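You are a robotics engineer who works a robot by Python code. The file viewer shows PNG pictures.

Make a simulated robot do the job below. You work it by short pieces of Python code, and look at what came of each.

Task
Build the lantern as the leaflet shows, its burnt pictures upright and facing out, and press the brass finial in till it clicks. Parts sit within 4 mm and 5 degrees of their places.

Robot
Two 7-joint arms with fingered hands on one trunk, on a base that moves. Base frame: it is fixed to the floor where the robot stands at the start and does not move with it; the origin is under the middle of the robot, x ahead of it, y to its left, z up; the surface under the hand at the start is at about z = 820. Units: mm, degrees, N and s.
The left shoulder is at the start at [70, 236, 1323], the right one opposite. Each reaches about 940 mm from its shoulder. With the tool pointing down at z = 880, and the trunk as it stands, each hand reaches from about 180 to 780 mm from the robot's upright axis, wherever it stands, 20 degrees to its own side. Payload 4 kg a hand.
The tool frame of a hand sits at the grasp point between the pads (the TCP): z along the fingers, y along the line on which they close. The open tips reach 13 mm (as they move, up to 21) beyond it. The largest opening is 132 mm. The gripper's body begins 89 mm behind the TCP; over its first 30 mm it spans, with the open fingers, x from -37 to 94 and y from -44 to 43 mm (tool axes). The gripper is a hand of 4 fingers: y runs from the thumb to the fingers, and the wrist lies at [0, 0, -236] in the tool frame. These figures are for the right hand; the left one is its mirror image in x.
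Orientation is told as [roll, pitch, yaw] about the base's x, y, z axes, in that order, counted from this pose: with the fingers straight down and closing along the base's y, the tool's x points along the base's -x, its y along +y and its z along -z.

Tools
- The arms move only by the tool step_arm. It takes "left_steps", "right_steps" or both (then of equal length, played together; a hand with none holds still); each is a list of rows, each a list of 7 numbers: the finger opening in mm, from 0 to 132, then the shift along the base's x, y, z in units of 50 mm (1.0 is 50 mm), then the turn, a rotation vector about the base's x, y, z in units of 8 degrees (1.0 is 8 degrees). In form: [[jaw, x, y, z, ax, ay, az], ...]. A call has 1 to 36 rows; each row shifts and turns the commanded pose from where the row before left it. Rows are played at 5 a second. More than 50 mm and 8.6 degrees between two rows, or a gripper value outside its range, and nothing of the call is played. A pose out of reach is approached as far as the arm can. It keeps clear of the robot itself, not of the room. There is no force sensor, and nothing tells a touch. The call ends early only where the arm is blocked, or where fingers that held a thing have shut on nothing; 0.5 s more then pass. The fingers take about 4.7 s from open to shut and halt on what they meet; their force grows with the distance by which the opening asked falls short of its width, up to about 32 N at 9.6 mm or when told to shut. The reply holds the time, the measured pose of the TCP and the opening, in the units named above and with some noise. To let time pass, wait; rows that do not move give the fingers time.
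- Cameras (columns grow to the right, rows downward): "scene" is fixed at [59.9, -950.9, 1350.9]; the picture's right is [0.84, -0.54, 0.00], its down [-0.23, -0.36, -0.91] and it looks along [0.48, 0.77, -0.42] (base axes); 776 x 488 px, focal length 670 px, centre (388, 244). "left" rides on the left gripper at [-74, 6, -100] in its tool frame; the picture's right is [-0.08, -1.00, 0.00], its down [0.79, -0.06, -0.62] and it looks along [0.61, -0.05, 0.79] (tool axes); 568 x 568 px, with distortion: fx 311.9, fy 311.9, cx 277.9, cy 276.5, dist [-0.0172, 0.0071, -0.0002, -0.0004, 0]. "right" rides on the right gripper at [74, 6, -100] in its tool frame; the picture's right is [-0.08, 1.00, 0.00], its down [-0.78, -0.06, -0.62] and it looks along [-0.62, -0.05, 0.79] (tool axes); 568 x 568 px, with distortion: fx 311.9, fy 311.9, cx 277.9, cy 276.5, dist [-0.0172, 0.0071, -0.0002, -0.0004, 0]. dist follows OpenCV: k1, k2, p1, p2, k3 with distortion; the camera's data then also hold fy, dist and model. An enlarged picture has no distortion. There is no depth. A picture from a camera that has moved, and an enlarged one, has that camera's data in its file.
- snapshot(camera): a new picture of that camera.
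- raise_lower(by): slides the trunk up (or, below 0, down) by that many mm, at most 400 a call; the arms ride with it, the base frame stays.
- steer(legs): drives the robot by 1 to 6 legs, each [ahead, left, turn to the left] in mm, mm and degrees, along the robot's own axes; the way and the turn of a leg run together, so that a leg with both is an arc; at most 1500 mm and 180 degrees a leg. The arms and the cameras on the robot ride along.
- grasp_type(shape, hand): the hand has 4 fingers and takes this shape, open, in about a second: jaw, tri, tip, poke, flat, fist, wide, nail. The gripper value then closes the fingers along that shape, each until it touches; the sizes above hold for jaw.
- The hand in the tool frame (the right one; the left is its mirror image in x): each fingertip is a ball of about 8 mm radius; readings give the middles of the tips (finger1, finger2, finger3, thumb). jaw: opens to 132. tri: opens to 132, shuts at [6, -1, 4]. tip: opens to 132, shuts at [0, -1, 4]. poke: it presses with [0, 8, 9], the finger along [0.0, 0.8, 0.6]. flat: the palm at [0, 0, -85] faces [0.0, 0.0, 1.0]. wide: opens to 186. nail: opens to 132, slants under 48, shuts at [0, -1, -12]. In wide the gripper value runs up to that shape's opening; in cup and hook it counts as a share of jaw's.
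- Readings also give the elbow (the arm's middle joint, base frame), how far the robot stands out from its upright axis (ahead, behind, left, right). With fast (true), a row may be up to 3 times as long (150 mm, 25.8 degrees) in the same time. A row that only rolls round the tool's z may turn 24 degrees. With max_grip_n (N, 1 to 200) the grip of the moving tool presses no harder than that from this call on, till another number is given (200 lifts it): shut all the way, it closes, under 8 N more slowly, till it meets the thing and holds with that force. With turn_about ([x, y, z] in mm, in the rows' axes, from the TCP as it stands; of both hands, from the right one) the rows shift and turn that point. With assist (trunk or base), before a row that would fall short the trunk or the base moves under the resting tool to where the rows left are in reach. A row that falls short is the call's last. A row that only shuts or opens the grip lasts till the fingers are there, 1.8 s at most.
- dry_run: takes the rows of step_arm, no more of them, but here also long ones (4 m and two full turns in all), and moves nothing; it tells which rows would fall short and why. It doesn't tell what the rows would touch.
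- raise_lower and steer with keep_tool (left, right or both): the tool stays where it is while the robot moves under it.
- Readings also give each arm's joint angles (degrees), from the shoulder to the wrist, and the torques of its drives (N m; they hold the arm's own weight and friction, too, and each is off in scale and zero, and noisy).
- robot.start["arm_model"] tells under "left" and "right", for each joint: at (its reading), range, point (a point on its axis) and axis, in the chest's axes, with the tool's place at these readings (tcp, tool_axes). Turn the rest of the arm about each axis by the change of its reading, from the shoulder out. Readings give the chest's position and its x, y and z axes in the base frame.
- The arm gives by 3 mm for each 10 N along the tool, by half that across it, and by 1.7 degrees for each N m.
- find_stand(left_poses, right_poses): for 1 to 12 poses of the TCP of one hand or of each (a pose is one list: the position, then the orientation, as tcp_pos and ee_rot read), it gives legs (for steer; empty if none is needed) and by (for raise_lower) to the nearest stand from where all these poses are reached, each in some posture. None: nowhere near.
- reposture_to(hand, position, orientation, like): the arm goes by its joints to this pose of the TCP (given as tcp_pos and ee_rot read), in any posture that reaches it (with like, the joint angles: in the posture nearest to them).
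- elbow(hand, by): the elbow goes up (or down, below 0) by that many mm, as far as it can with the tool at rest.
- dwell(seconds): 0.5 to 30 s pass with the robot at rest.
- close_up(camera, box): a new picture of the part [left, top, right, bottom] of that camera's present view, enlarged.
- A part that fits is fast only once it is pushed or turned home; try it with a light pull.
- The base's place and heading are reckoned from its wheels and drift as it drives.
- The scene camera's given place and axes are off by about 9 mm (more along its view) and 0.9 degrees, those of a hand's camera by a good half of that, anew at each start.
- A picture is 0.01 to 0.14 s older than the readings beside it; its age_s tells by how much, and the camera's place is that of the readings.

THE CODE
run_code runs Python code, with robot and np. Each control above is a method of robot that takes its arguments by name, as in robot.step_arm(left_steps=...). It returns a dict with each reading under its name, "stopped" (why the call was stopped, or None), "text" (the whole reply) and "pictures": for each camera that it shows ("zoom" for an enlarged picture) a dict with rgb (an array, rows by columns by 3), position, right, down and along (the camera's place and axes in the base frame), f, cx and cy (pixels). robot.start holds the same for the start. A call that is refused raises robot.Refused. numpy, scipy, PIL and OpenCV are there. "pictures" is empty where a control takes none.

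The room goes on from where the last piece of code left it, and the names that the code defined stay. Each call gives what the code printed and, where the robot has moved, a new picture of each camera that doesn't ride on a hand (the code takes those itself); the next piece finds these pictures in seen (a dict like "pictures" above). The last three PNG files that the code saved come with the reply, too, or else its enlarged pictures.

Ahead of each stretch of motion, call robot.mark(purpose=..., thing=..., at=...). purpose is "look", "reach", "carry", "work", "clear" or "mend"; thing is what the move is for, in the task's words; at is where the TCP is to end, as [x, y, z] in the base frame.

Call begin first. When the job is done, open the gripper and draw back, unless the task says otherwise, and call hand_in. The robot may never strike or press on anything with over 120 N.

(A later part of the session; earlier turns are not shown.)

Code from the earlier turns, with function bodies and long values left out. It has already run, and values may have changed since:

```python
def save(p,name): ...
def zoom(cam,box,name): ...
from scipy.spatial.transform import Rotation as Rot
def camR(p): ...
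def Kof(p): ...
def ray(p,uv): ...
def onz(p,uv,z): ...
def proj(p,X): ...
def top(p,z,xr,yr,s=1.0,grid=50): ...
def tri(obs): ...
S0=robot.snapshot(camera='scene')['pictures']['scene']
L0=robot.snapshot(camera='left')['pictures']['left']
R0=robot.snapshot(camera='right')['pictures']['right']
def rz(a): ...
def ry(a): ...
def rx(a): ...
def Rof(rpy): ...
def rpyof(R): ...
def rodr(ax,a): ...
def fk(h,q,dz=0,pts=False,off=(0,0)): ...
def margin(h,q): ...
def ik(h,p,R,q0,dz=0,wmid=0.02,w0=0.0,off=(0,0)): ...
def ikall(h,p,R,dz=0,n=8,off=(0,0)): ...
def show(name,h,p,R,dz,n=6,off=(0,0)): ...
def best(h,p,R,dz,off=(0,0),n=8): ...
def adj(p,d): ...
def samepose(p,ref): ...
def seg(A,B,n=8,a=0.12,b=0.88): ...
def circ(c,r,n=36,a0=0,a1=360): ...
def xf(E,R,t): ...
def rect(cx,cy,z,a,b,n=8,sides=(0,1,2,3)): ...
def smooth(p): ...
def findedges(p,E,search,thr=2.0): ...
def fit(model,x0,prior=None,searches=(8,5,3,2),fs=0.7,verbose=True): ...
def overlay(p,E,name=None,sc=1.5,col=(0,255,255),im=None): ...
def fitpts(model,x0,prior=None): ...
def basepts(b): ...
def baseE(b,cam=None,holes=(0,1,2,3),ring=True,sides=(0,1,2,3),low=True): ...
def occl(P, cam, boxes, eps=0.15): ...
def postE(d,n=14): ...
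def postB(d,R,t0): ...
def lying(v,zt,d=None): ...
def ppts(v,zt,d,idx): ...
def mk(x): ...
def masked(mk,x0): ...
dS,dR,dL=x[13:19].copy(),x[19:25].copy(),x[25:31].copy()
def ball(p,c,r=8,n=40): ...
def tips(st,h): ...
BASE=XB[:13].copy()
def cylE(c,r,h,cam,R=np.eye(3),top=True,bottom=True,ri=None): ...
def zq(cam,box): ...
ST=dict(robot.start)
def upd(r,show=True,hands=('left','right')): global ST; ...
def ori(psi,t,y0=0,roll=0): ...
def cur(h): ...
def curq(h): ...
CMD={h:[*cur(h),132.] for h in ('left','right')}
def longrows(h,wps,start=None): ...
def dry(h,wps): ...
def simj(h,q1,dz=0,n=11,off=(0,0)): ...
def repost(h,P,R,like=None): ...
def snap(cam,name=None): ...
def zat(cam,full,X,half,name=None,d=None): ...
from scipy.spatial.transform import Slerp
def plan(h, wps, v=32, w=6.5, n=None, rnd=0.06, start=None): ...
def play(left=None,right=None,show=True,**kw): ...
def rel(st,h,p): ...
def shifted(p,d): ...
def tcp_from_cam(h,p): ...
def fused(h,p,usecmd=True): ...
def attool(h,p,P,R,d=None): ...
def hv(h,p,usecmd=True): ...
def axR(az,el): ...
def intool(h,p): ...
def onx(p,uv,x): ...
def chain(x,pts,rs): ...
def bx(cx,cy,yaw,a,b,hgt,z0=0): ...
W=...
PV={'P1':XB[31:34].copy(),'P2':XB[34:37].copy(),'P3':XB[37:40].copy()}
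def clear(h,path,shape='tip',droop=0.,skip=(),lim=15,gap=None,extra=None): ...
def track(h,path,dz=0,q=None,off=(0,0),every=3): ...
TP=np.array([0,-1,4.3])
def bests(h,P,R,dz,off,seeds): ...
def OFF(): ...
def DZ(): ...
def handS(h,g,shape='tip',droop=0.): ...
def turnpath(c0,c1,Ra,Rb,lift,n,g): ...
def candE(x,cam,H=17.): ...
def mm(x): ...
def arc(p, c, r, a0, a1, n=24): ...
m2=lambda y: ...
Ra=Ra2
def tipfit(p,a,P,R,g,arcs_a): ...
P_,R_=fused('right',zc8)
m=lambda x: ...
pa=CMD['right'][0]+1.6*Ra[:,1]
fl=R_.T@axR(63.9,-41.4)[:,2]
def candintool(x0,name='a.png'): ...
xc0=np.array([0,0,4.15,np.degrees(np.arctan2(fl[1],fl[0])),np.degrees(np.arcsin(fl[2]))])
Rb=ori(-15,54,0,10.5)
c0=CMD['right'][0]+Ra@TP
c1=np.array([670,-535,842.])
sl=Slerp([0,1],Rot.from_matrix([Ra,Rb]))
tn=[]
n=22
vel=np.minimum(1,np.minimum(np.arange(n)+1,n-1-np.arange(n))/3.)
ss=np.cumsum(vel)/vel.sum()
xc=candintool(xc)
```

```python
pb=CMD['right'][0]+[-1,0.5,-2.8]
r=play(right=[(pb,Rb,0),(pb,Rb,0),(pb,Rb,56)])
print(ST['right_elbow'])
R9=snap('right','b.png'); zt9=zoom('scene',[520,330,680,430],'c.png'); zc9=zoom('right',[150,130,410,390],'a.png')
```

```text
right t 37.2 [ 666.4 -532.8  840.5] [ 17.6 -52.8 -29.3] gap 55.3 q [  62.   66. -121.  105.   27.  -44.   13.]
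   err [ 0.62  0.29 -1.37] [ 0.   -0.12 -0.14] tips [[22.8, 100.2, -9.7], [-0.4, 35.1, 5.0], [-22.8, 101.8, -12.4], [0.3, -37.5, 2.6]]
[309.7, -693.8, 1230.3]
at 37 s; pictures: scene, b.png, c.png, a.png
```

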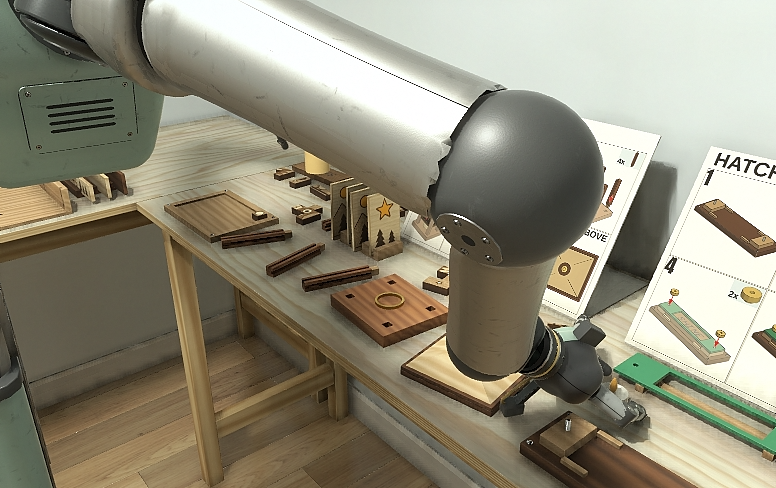

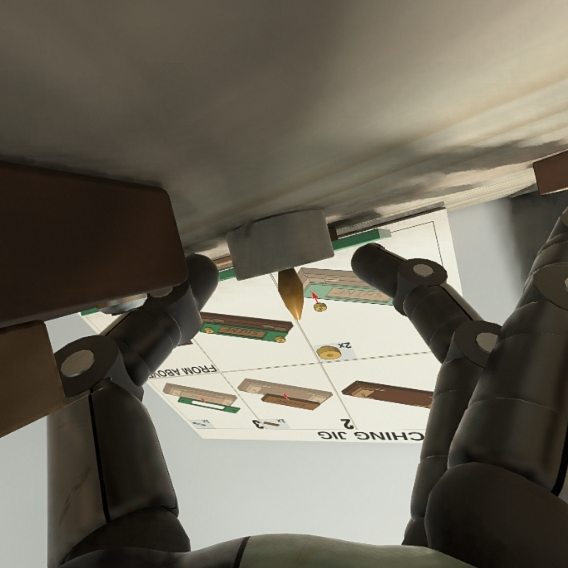

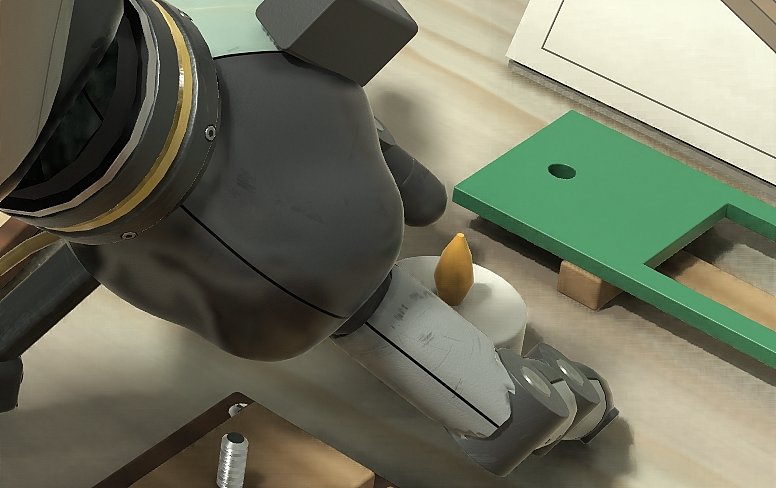

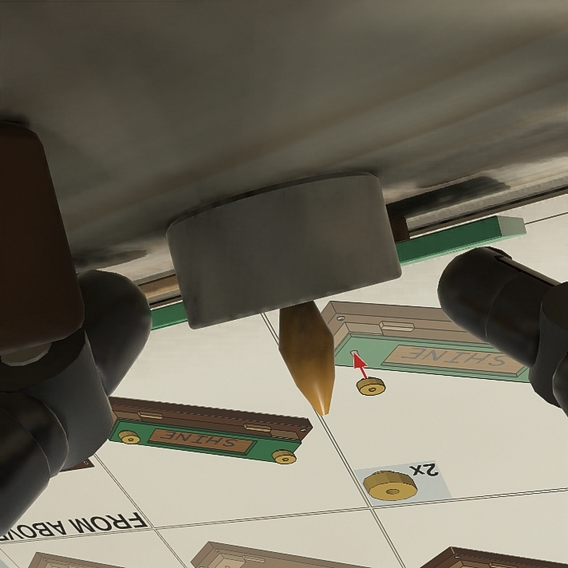

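```python
p=hv('right',zc9); a=shifted(adj(zt9,dS),[-1.5,-3.5,0])
X,e=tri([(p,(324,413)),(a,(461,235))]); print(X,e)
cu=np.array([X[0],X[1],821.3])
Rg=ori(-15,15,0,1.5); pg=cu+[0,0,12]-Rg@TP
way=plan('right',[(pg,Rg,50)],w=6); way=[(p,R,56 if i<len(way)-3 else 48) for i,(p,R,g) in enumerate(way)]
clear('right',way,lim=10)
r=play(right=way)
def candup(c0,name='a.png'):
    z=zq('right',[150,130,410,390]); p=hv('right',z); P_,R_=fused('right',z)
    m=lambda x:[(p,candE(np.r_[x+[0,0,9],0,90],p,17.25))]
    x=fit(m,c0,searches=(14,10,6,3,2)); overlay(*m(x)[0],name); return x,P_,R_
x,P_,R_=candup(cu); print(x,'pinch rel. to bottom',P_+R_@[0,-0.8,3.8]-x)
```

```text
[ 659.59 -529.73  858.61] [0.11174249225967145, 0.11174249225980593]
clearance: [(('table', 'th'), (2.0, 2)), (('table', 'f2'), (4.3, 8)), (('screw', 'palm'), (9.4, 0))]
right t 39.5 [ 657.5 -530.7  835.4] [  1.6 -15.  -15.5] gap 47.1 q [  78.   58. -108.   93.  -51.  -18.   47.]
   err [-1.25 -2.12 -2.08] [ 0.04 -0.02 -0.09] tips [[23.4, 101.5, -12.3], [0.1, 31.4, 5.4], [-23.2, 100.8, -11.1], [-0.2, -33.1, 3.6]]
  n 88 ok 86 med px 0.30 inl 0.90
  sd [0.1  0.03 0.1 ]
[ 659.19 -529.66  820.51] pinch rel. to bottom [-0.07 -1.13 12.24]
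at 39 s; pictures: scene, a.png
```

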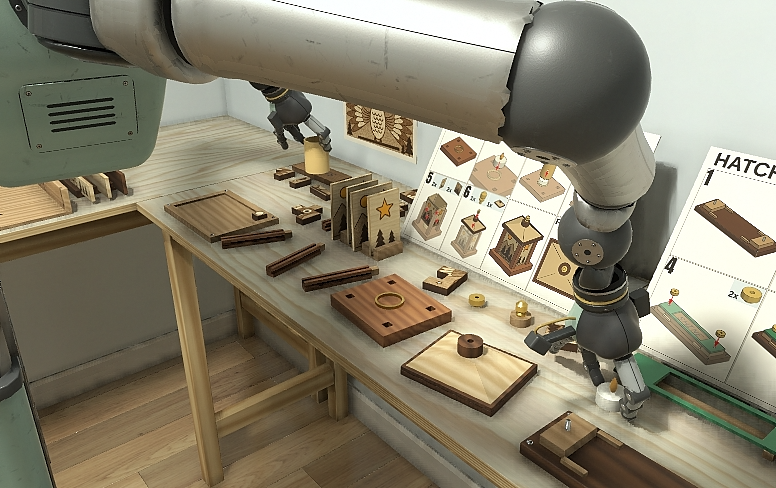

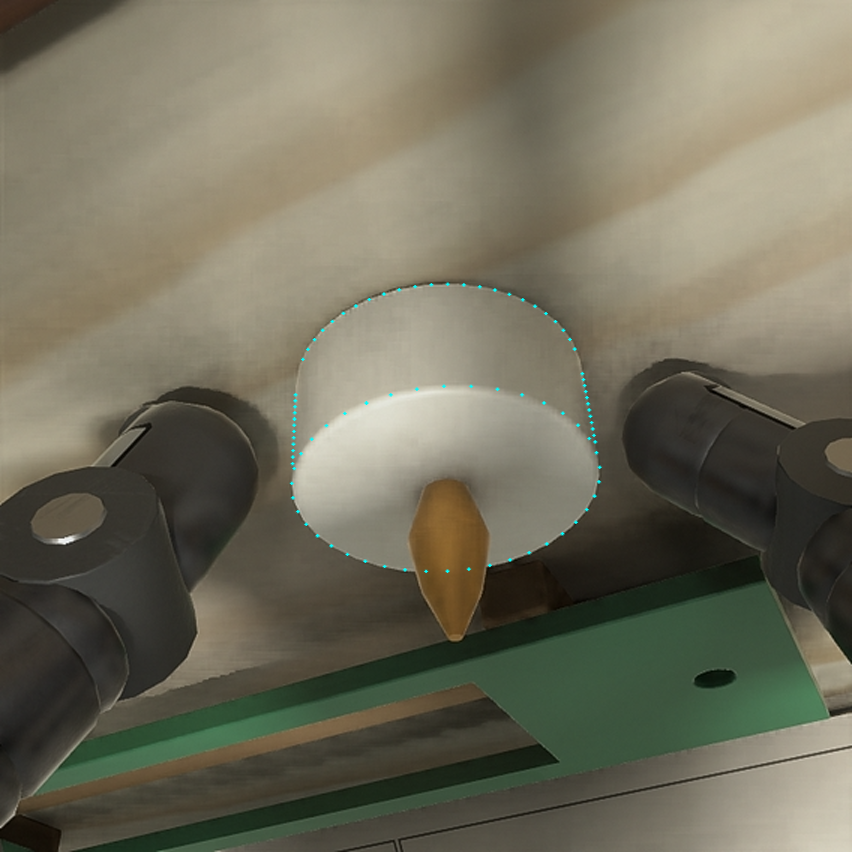

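```python
pg=CMD['right'][0]+[0.2,1.2,-2.0]
r=play(right=[(pg,Rg,43),(pg,Rg,0),(pg+[0,0,4],Rg,0),(pg+[0,0,12],Rg,0)],max_grip_n=4)
fl=R_.T@[0,0,1.]; xc0=np.r_[R_.T@(x+[0,0,9]-P_-[0.2,1.2,-2]),np.degrees(np.arctan2(fl[1],fl[0])),np.degrees(np.arcsin(fl[2]))]; print(xc0)
xc=candintool(xc0); print(xc)
```

```text
right t 41.8 [ 658.9 -528.4  846.2] [  1.6 -15.  -15.5] gap 32.8 q [  79.   59. -107.   94.  -53.  -18.   48.]
   err [-0.05 -1.02 -1.28] [ 0.04 -0.02 -0.09] tips [[23.6, 94.5, -4.8], [-0.2, 24.0, 5.3], [-23.3, 92.4, -3.2], [-0.2, -27.1, 3.5]]
[  0.42  -0.93   4.97 174.37 -74.97]
  n 88 ok 86 med px 0.24 inl 0.97
  sd [0.08 0.02 0.11 0.68 0.15]
[  1.38  -1.11   6.55 174.68 -75.2 ]
at 42 s; pictures: scene, a.png
```

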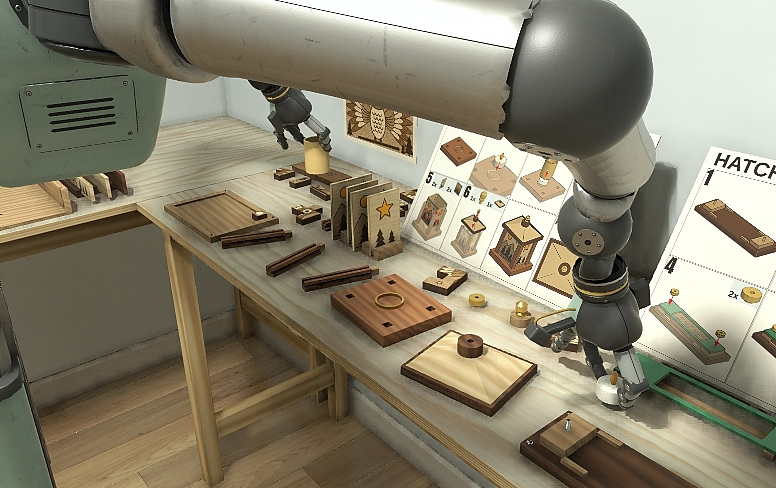

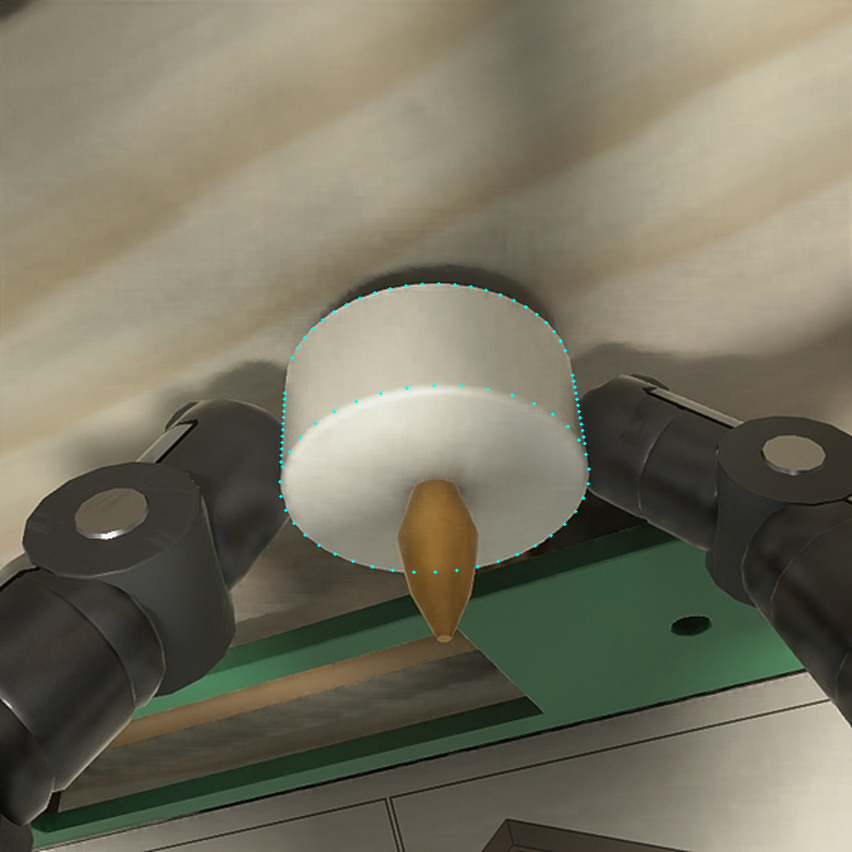

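```python
Rr_=rz(25)@Rg
pr=np.array([BASE[0]-1,BASE[1]-1,BASE[2]+5+8+9])-Rr_@xc[:3]
robot.mark(purpose='carry',thing='candle to the ring',at=[float(v) for v in pr])
p0=CMD['right'][0]
w1=plan('right',[([655,-492,860],Rg,0)],v=12); clear('right',w1,droop=.6,gap=35,lim=12)
r=play(right=w1)
xc2=candintool(xc); print(xc2)
if np.abs(xc2[:3]-xc[:3]).max()<0.35:
    w2=plan('right',[([640,-400,870],rz(8)@Rg,0),([610,-290,871],rz(16)@Rg,0),(pr,Rr_,0)],v=26); clear('right',w2,droop=.6,gap=35,lim=12)
    r=play(right=w2)
    R10=snap('right','b.png'); xc3=candintool(xc2); print(xc3)
```

```text
clearance: []
right t 43.1 [ 655.3 -492.   859.6] [  1.4 -15.1 -15.5] gap 33.1 q [  82.   56. -108.   98.  -56.  -20.   54.]
   err [ 0.3  0.  -0.4] [-0.17 -0.06 -0.14] tips [[23.6, 94.5, -4.8], [-0.2, 24.0, 5.3], [-23.3, 92.4, -3.2], [-0.2, -27.1, 3.5]]
  n 88 ok 86 med px 0.21 inl 0.98
  sd [0.08 0.02 0.11 0.66 0.14]
[  1.38  -1.1    6.52 174.4  -75.28]
clearance: [(('fin', 'f3'), (6.4, 3))]
right t 46.7 [ 543.7 -190.1  870.5] [  1.7 -15.2   9.6] gap 33.1 q [  79.   22. -106.  113.  -70.  -32.   78.]
   err [ 0.55 -0.02  0.45] [ 0.17 -0.18  0.04] tips [[23.6, 94.5, -4.8], [-0.2, 24.0, 5.3], [-23.3, 92.4, -3.2], [-0.2, -27.1, 3.5]]
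  n 88 ok 82 med px 0.28 inl 0.98
  sd [0.08 0.02 0.11 0.74 0.15]
[  1.44  -1.06   6.43 173.77 -75.16]
at 47 s; pictures: scene, b.png, a.png
```

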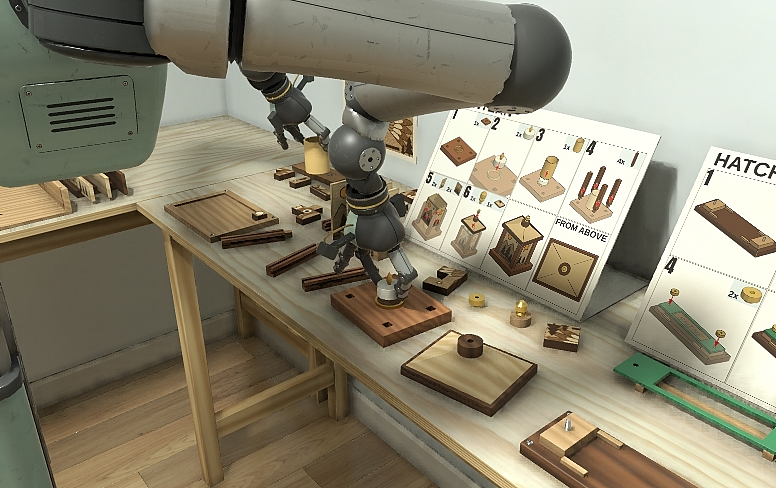

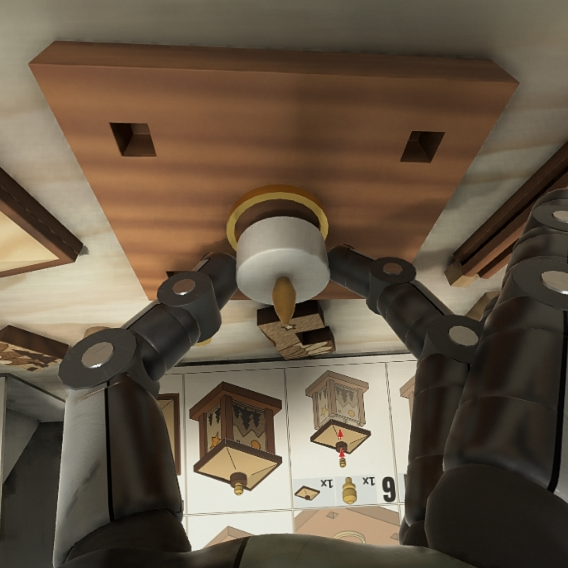

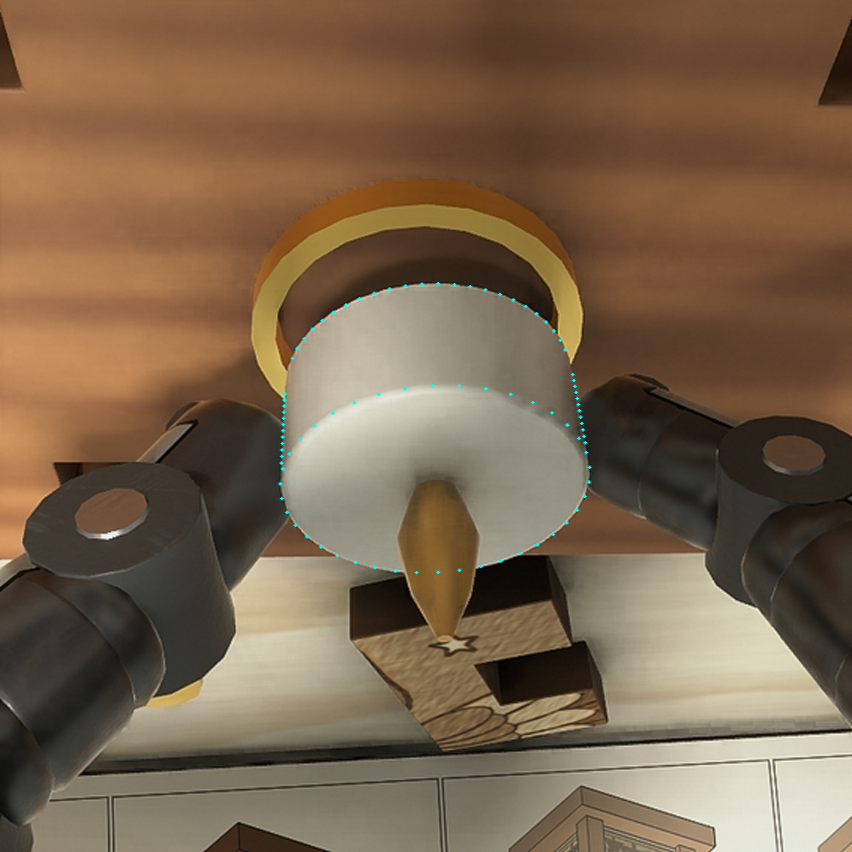

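```python
k=1.0035; B0=BASE[:3].copy(); Bn=np.array([B0[0],B0[1],840.8]); ZT=821.0
Sx=adj(S0,dS); dS[3:]+=camR(S0).T@(Bn+(Sx['position']-B0)*k-Sx['position'])
Rx=adj(R0,dR); dR[3:]+=camR(R0).T@(Bn+(Rx['position']-B0)*k-Rx['position'])
Lx=adj(L0,dL); dL[3:]+=camR(L0).T@(Bn+(Lx['position']-B0)*k-Lx['position'])
for v in PV.values(): v[:2]=B0[:2]+(v[:2]-B0[:2])*k
BASE=np.array([*Bn,BASE[3],62.96,74.97,40,52,6.18,19.7,22.77,19.43,5.2])
Sx=adj(S0,dS); Rx=adj(R0,dR); Lx=adj(L0,dL)
def sv(box,name=None):
    p=adj(zq('scene',box),dS)
    if name: save(p,name)
    return p
def svat(X,half=65,name=None): return adj(zat('scene',Sx,X,half,name),dS)
def hat(h,X,half,name=None):
    full=hv(h,R0 if h=='right' else L0) if False else attool(h,R0 if h=='right' else L0,*cur(h))
    return hv(h,zat(h,full,X,half,name))
def handW(h,grow=2.5):
    t=np.array(ST[h+'_fingertips']); S,nm=handS(h,ST[h+'_finger_gap'],ST[h+'_shape'],np.clip((101-t[2,1])/27,0,1)); P,R=cur(h); k=np.array([n!='cam' for n in nm])
    return np.c_[S[:,:3]@R.T+P,S[:,3]+grow],k
def occ_s(P,cam,S):
    d=cam-P; L=np.linalg.norm(d,axis=1); d=d/L[:,None]; v=S[None,:,:3]-P[:,None]; t=np.clip((v*d[:,None]).sum(-1),0,L[:,None])
    return (np.linalg.norm(v-t[...,None]*d[:,None],axis=-1)<S[None,:,3]).any(1)
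def vis(p,E,boxes=(),sph=None):
    S=[]
    for h in ('left','right'):
        s,k=handW(h); S.append(s[np.linalg.norm(s[:,:3]-p['position'],axis=1)>s[:,3]+8])
    if sph is not None: S.append(np.array(sph,float))
    return ~(occ_s(E[:,:3],p['position'],np.vstack(S))|occl(E[:,:3],p['position'],boxes))
def rigid(p,d,c):
    # move a camera by a small world turn (deg) about c and a shift
    R=Rot.from_rotvec(np.radians(d[:3])).as_matrix(); q=dict(p); q['position']=c+R@(p['position']-c)+d[3:6]
    for k in('right','down','along'): q[k]=R@p[k]
    return q
def register(ps,Efun,c,boxes=(),sph=None,d0=np.zeros(6),searches=(10,6,3,2),sig=np.array([.5,.5,.5,4,4,4])):
    for p in ps: smooth(p)
    Es=[Efun(p) for p in ps]; Es=[E[vis(p,E,boxes,sph)] for p,E in zip(ps,Es)]
    m=lambda d:[(rigid(p,d,c),E) for p,E in zip(ps,Es)]
    d=fit(m,d0,lambda d:d/sig,searches=searches,verbose=False); return d,m(d)
def stats(o):
    for p,E in o:
        t,n,ok=findedges(p,E,2); r=np.abs(((proj(p,E[:,:3])-t)*n).sum(1)[ok]); print('  n',len(E),'ok',len(r),'med %.2f inl %.2f'%(np.median(r),np.mean(r<1)) if len(r) else '')
def candle_meas(c0,d0=np.zeros(6)):
    sph=[[*c0+[0,0,9],24],[*c0+[0,0,28],12]]
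    h1=hv('right',zq('right',[20,20,540,380])); h2=hv('right',zq('right',[200,165,370,335])); s=sv([326,262,456,344])
    d,o=register([h1],lambda p:baseE(BASE,p),BASE[:3],sph=sph,d0=d0)
    d,o=register([h1,h2],lambda p:baseE(BASE,p),BASE[:3],sph=sph,d0=d,searches=(3,2)); print('hand',d); stats(o)
    e,o2=register([s],lambda p:baseE(BASE,p),BASE[:3],sph=sph,searches=(3,2)); print('scene',e); stats(o2)
    hp,sp=o[1][0],o2[0][0]
    P_,R_=fused('right',zq('right',[0,0,568,568])); Rd=Rot.from_rotvec(np.radians(d[:3])).as_matrix(); Rk=Rd@R_@axR(xc3[3],xc3[4]); print('axis',Rk[:,2])
    c=BASE[:3]+Rd@(P_+R_@xc3[:3]-BASE[:3])+d[3:]
    ms=[vis(q,candE(np.r_[c,0,90],q,17.25)) for q in (hp,sp)]
    m=lambda x:[(q,candE(np.r_[x,0,90],q,17.25)[k]) for q,k in zip((hp,sp),ms)]
    x=fit(m,c,searches=(4,2)); print('hand only',c-[0,0,9]-BASE[:3],'both',x-[0,0,9]-BASE[:3])
    overlay(*o[0],'a.png'); overlay(hp,np.vstack([o[1][1],m(x)[0][1]]),'b.png'); overlay(sp,np.vstack([o2[0][1],m(x)[1][1]]),'c.png')
    return x-[0,0,9]-BASE[:3],d
off_,d_=candle_meas(BASE[:3]+[0,0,14])
```

```text
hand [-0.01  0.1  -0.07  0.27  2.28  0.48]
  n 163 ok 163 med 0.16 inl 0.99
  n 163 ok 30 med 0.36 inl 1.00
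scene [-0.07  0.02 -0.02 -0.33 -0.51  0.33]
  n 205 ok 204 med 0.16 inl 1.00
axis [-0. -0.  1.]
  n 58 ok 53 med px 0.45 inl 0.81
  n 50 ok 48 med px 0.22 inl 0.94
  sd [0.05 0.03 0.05]
hand only [ 0.24  1.14 13.79] both [ 0.34  1.13 13.65]
at 47 s; pictures: a.png, b.png, c.png
```

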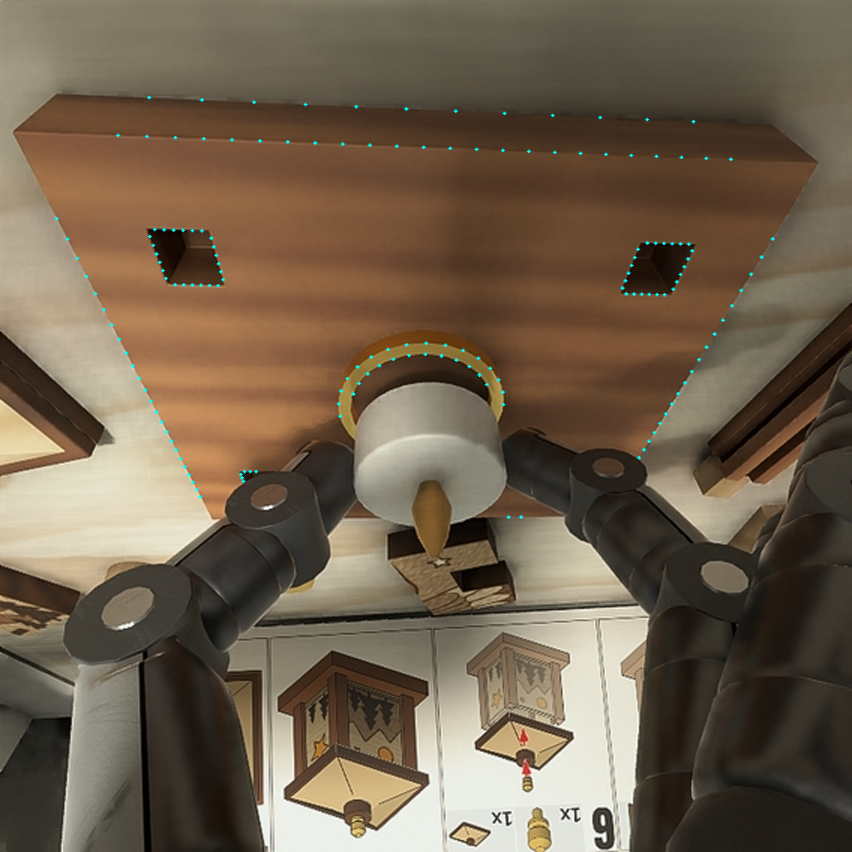

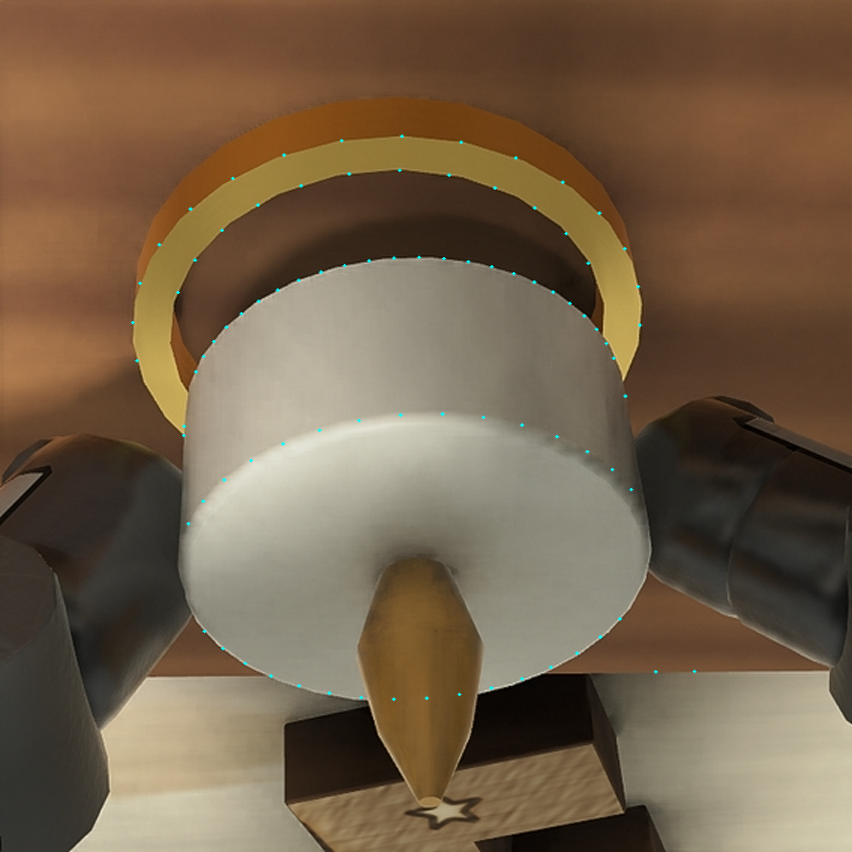

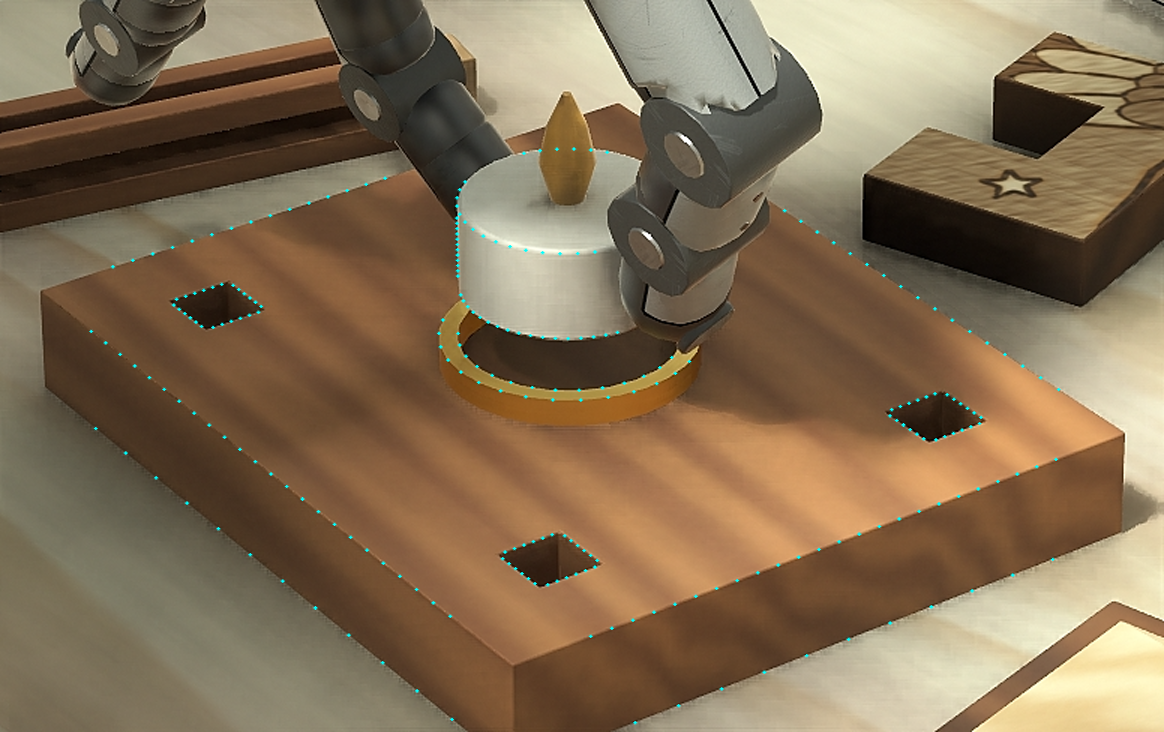

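```python
def nudge(h,d,rv=(0,0,0),about=None,n=3,g=None,**kw):
    p,R,G=CMD[h]; about=p if about is None else np.array(about); out=[]
    for s in (np.linspace(0,1,n+1)[1:]):
        Q=Rot.from_rotvec(np.radians(rv)*s).as_matrix(); out.append((about+Q@(p-about)+np.array(d)*s,Q@R,G if g is None else g))
    return play(**{h:out},**kw)
nudge('right',[-0.3,-1.13,-7.0])
off_,d_=candle_meas(BASE[:3]+[0,0,7],d_)
```

```text
right t 48.1 [ 543.5 -190.8  862.2] [  1.8 -15.1   9.5] gap 33.1 q [  78.   22. -107.  112.  -69.  -32.   77.]
   err [ 0.65  0.41 -0.85] [ 0.25 -0.06 -0.03] tips [[23.6, 94.5, -4.8], [-0.2, 24.0, 5.3], [-23.3, 92.4, -3.2], [-0.2, -27.1, 3.5]]
hand [-0.04  0.1  -0.04  0.66  1.93  0.46]
  n 146 ok 146 med 0.16 inl 0.99
  n 146 ok 20 med 0.27 inl 0.95
scene [-0.07  0.02 -0.03 -0.33 -0.52  0.34]
  n 186 ok 185 med 0.17 inl 0.99
axis [-0. -0.  1.]
  n 57 ok 51 med px 0.54 inl 0.73
  n 50 ok 48 med px 0.28 inl 0.92
  sd [0.05 0.03 0.05]
hand only [0.   0.1  6.49] both [0.14 0.11 6.32]
at 48 s; pictures: scene, a.png, b.png, c.png
```

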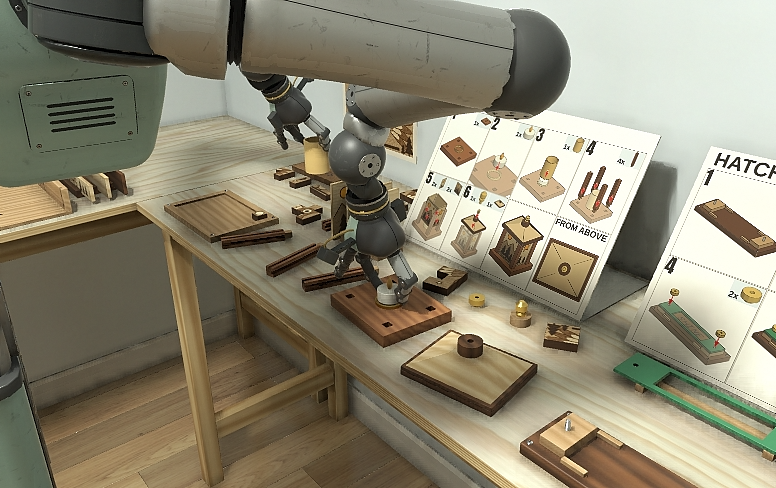

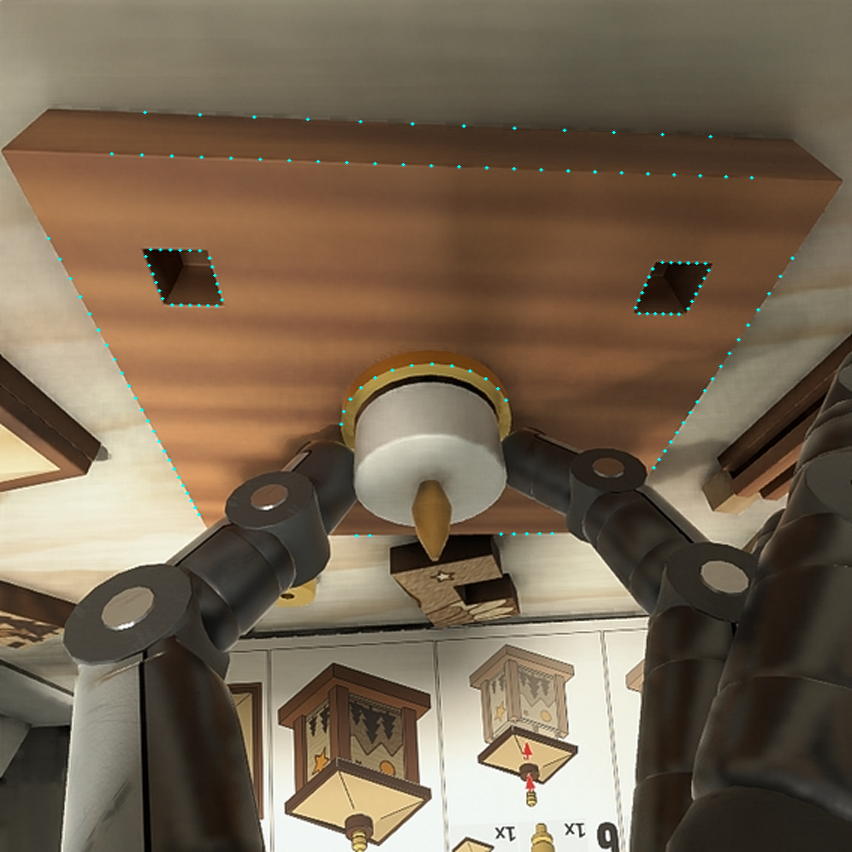

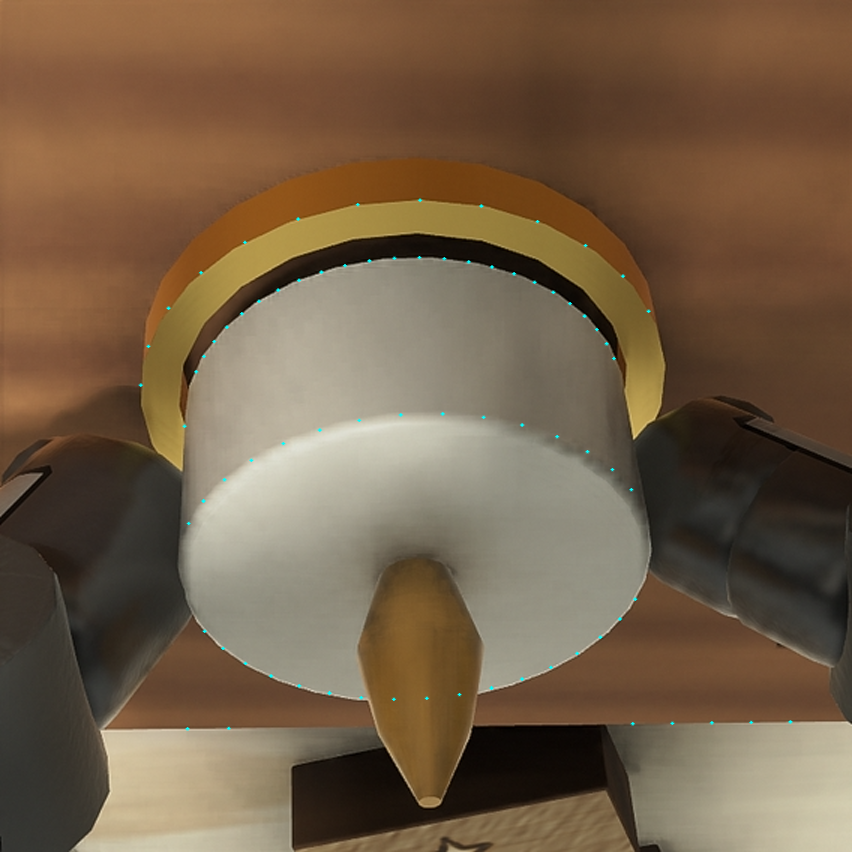

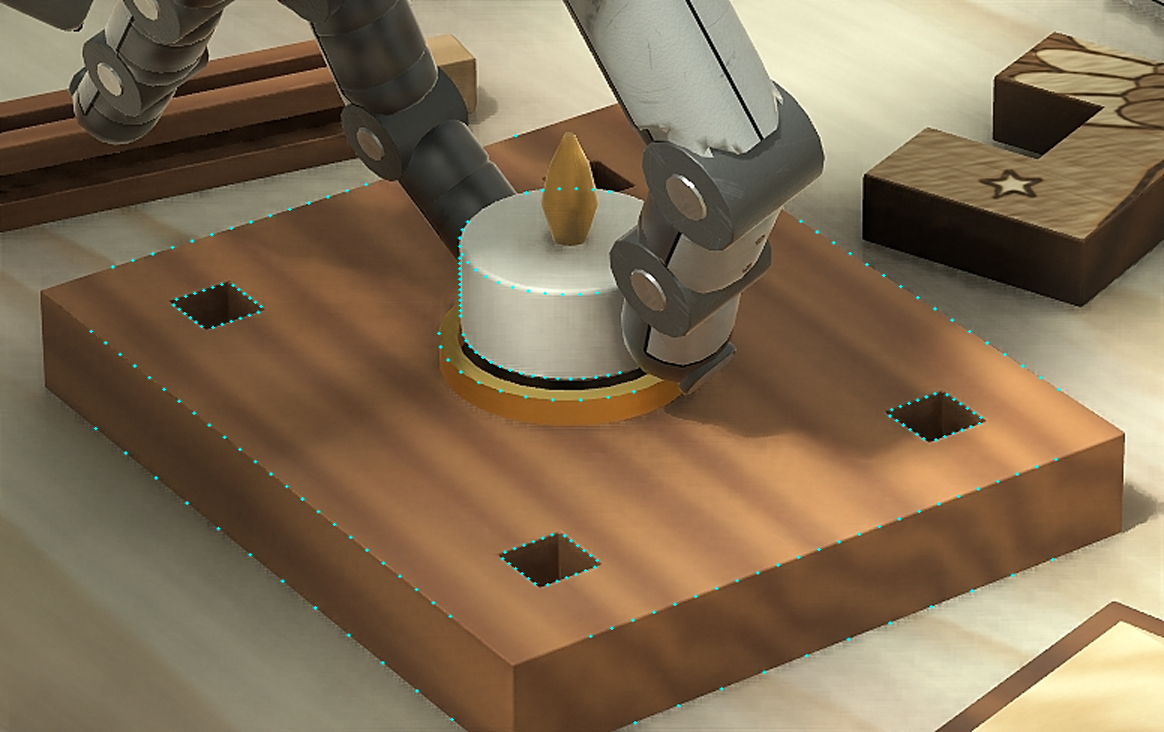

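```python
nudge('right',[-0.1,-0.1,-4.6],n=3)
sv([346,262,436,319],'a.png')
robot.mark(purpose='clear',thing='candle',at=[470,-330,960])
p,R,g=CMD['right']; play(right=[(p,R,52)])
s=sv([326,262,456,344],'b.png'); s=rigid(s,np.array([-0.07,0.02,-0.03,-0.33,-0.52,0.34]),BASE[:3])
k_=vis(s,candE(np.r_[BASE[:3]+[0,0,9],0,90],s,17.25)); k_[40:64]=False
m=lambda x:[(s,candE(np.r_[BASE[:3]+[0,0,9+x[0]]+x[1]*s['right'],0,90],s,17.25)[k_])]
x=fit(m,[0.5,0],searches=(6,3)); print(x); overlay(*m(x)[0],'b.png');
```

```text
right t 49.2 [ 542.3 -192.   856.9] [  1.8 -15.1   9.5] gap 33.1 q [  78.   22. -107.  112.  -68.  -33.   77.]
   err [-0.45 -0.69 -1.55] [ 0.25 -0.06 -0.03] tips [[23.6, 94.5, -4.8], [-0.2, 24.0, 5.3], [-23.3, 92.4, -3.2], [-0.2, -27.1, 3.5]]
right t 50.9 [ 542.2 -192.   856.9] [  1.8 -15.1   9.5] gap 50.5 q [  78.   22. -107.  112.  -68.  -33.   77.]
   err [-0.55 -0.69 -1.55] [ 0.25 -0.06 -0.03] tips [[23.2, 100.1, -10.1], [0.1, 33.3, 6.5], [-23.0, 101.7, -11.8], [-0.7, -35.0, 4.0]]
  n 39 ok 37 med px 0.25 inl 0.97
  sd [0.05 0.05]
[0.18 0.32]
at 51 s; pictures: scene, a.png, b.png
```

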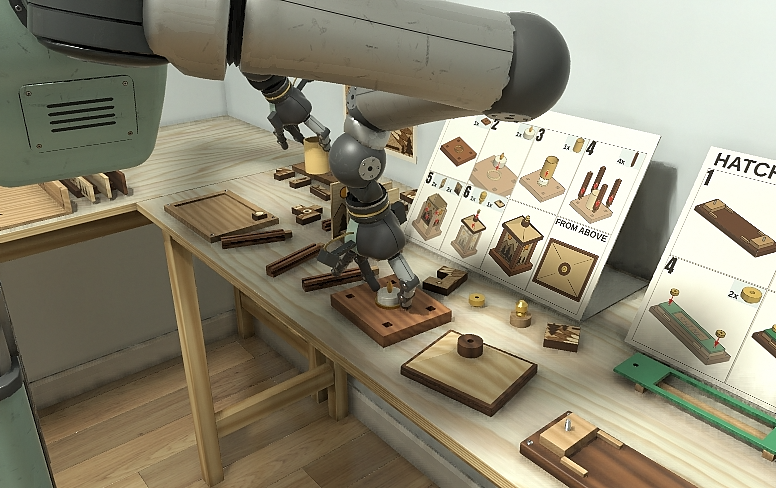

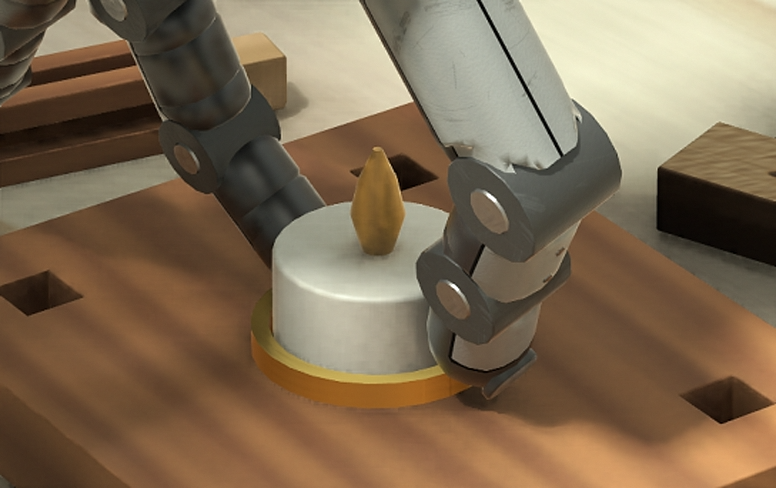

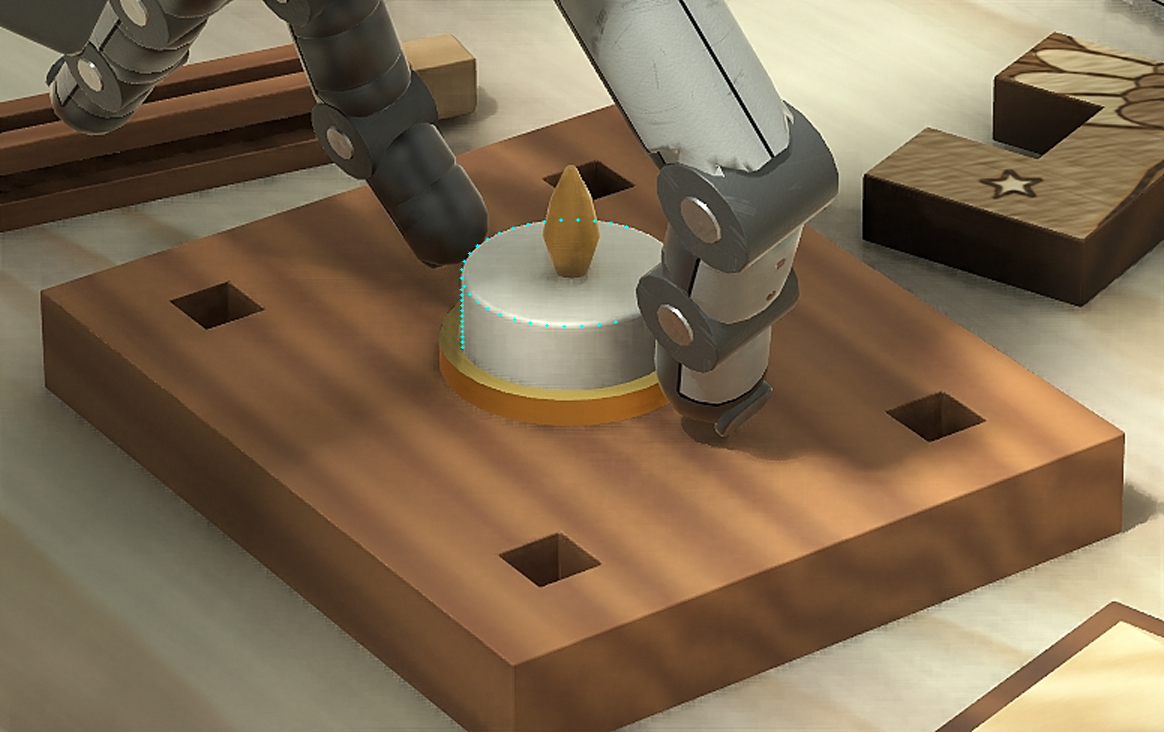

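```python
W['candle']=bx(BASE[0],BASE[1],0,15,15,58)
W['rack']=bx(645,40,12,50,62,128)
p,R,g=CMD['right']
Rpk=ori(75,8); ppk=np.array([555,-385,1010.])
rr=plan('right',[(p+[0,0,55],R,56),(ppk,Rpk,120)])
l=plan('left',[([590,230,1020],ori(5,35),0),([535,85,1020],ori(-20,35),0)],n=len(rr))
SLV=np.array([[*(np.array([0,0,4.5])+ori(0,35).T@[0,0,z]),29] for z in (0,-20,-40)])
clear('left',l,droop=1,gap=46,extra=SLV,lim=25); dry('right',rr)
dry('left',l+[([520,-60,1000],ori(-45,35),0),([543,-188,955],ori(-65,35),0),([543,-188,900],ori(-65,35),0)])
track('left',l+[(np.array([520,-60,1000.]),ori(-45,35),0),(np.array([543,-188,900.]),ori(-65,35),0)],DZ(),off=OFF(),every=4);
```

```text
clearance: [(('rack', 'held'), (20.0, 11))]
every row is in reach
left hand would fall short: row 12, 13, 14, 15, 16 (row 12: joint 4 at its end (1 is at the shoulder); short by 9.0 mm and 1.0 degrees; another posture of the arm reaches the last pose; with assist the robot looks for a place from which the rows are in reach)
0 [  91.   76. -112.  110.  -45.  -32. -139.] 0.0 33
4 [  79.   83.  -91.  126.  -56.  -34. -138.] 0.0 18
8 [  75.   84.  -83.  139.  -60.  -33. -139.] 0.0 5
11 [  65.   78.  -73.  144.  -62.  -34. -141.] 1.4 0
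12 [  24.   64.  -22.  144.  -84.  -35. -143.] 4.5 0
13 [  25.   63.  -23.  144.  -84.  -34. -144.] 6.6 0
15 [  89.   27. -123.  117.  -24.  -25. -172.] 0.1 0
at 51 s; pictures: scene
```

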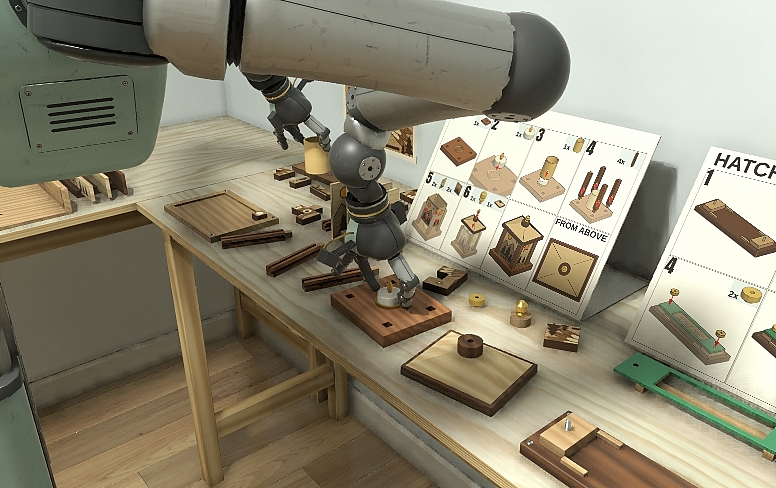

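```python
l=plan('left',[([660,240,1030],ori(10,35),0),([625,120,1035],ori(-5,35),0)],n=len(rr))
rest=[(np.array([590,-70,1030.]),ori(-25,35),0),(np.array([543,-188,960.]),ori(-35,35),0),(np.array([543,-188,900.]),ori(-35,35),0)]
clear('left',l+plan('left',rest,start=l[-1]),droop=1,gap=46,extra=SLV,lim=25)
r=dry('left',l+rest)
track('left',l+plan('left',rest,start=l[-1]),DZ(),off=OFF(),every=4)
if 'every row' in r['text']:
    robot.mark(purpose='carry',thing='sleeve over the candle',at=[543,-190,900])
    play(left=l,right=rr); print(ST['left_elbow'],ST['right_elbow'])
    L11=hv('left',snap('left','a.png')); R11=hv('right',snap('right','b.png'))
```

```text
clearance: [(('candle', 'held'), (-43.5, 28)), (('base', 'held'), (-14.4, 28)), (('table', 'held'), (5.6, 28)), (('rack', 'held'), (10.1, 18)), (('candle', 'th'), (12.3, 28)), (('candle', 'f2'), (12.8, 28))]
left hand would fall short: row 16, 17 (row 16: the arm would meet the other arm; short by 71.0 mm and 5.0 degrees; another posture of the arm reaches the last pose; with assist the robot looks for a place from which the rows are in reach)
0 [  91.   75. -112.  110.  -45.  -32. -138.] 0.0 34
4 [  84.   76.  -93.  117.  -59.  -32. -135.] 0.0 25
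8 [  89.   73.  -94.  125.  -64.  -31. -130.] 0.0 19
12 [  93.   68.  -98.  131.  -65.  -32. -127.] 0.0 13
16 [  96.   59. -103.  134.  -64.  -33. -123.] 0.0 10
20 [ 100.   40. -108.  133.  -62.  -34. -116.] 0.0 11
24 [  93.   22. -110.  128.  -58.  -42. -116.] 0.0 16
28 [  79.   21. -111.  119.  -49.  -50. -133.] 0.0 25
at 51 s; pictures: scene
```

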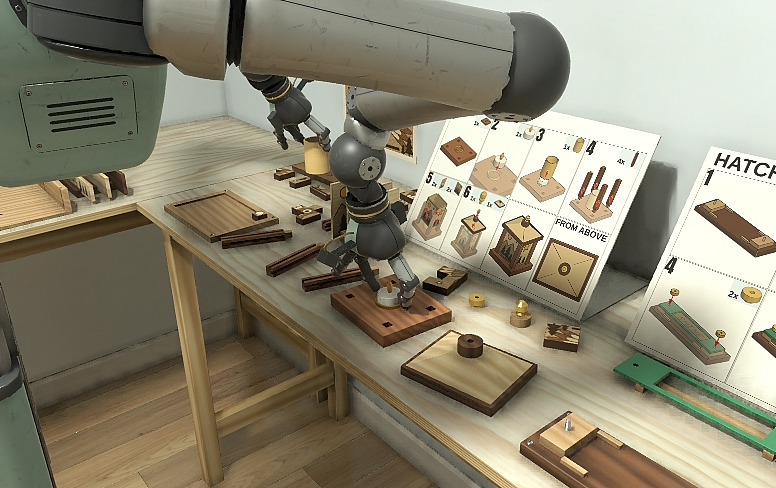

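```python
robot.mark(purpose='carry',thing='sleeve over the candle',at=[543,-190,900])
play(left=l,right=rr); print(ST['left_elbow'],ST['right_elbow'])
L11=hv('left',snap('left','a.png')); R11=hv('right',snap('right','b.png'))
```

```text
left t 54.5 [ 626.3  120.2 1035.3] [ -0.2 -34.8  -4.9] gap 44.7 q [ 108.   66. -116.  132.  -59.  -30. -126.]
right t 54.5 [ 555.7 -387.2 1009.1] [ 0.3 -8.  74.6] gap 119.8 q [ 106.   56. -110.  121.  -72.    5.  -10.]
   err [1.3 0.2 0.3] [-0.15  0.21 -0.01] tips [[-22.5, 78.6, 4.0], [0.4, 29.8, 6.4], [23.4, 78.2, 4.2], [-0.2, -33.3, 3.1]]
   err [ 0.7 -2.2 -0.9] [ 0.08  0.29 -0.36] tips [[22.9, 102.6, -12.7], [0.0, 68.2, 4.8], [-23.7, 101.9, -12.0], [0.3, -69.7, 3.9]]
[330.9, 392.1, 1360.5] [380.1, -657.1, 1373.8]
at 55 s; pictures: scene, a.png, b.png
```

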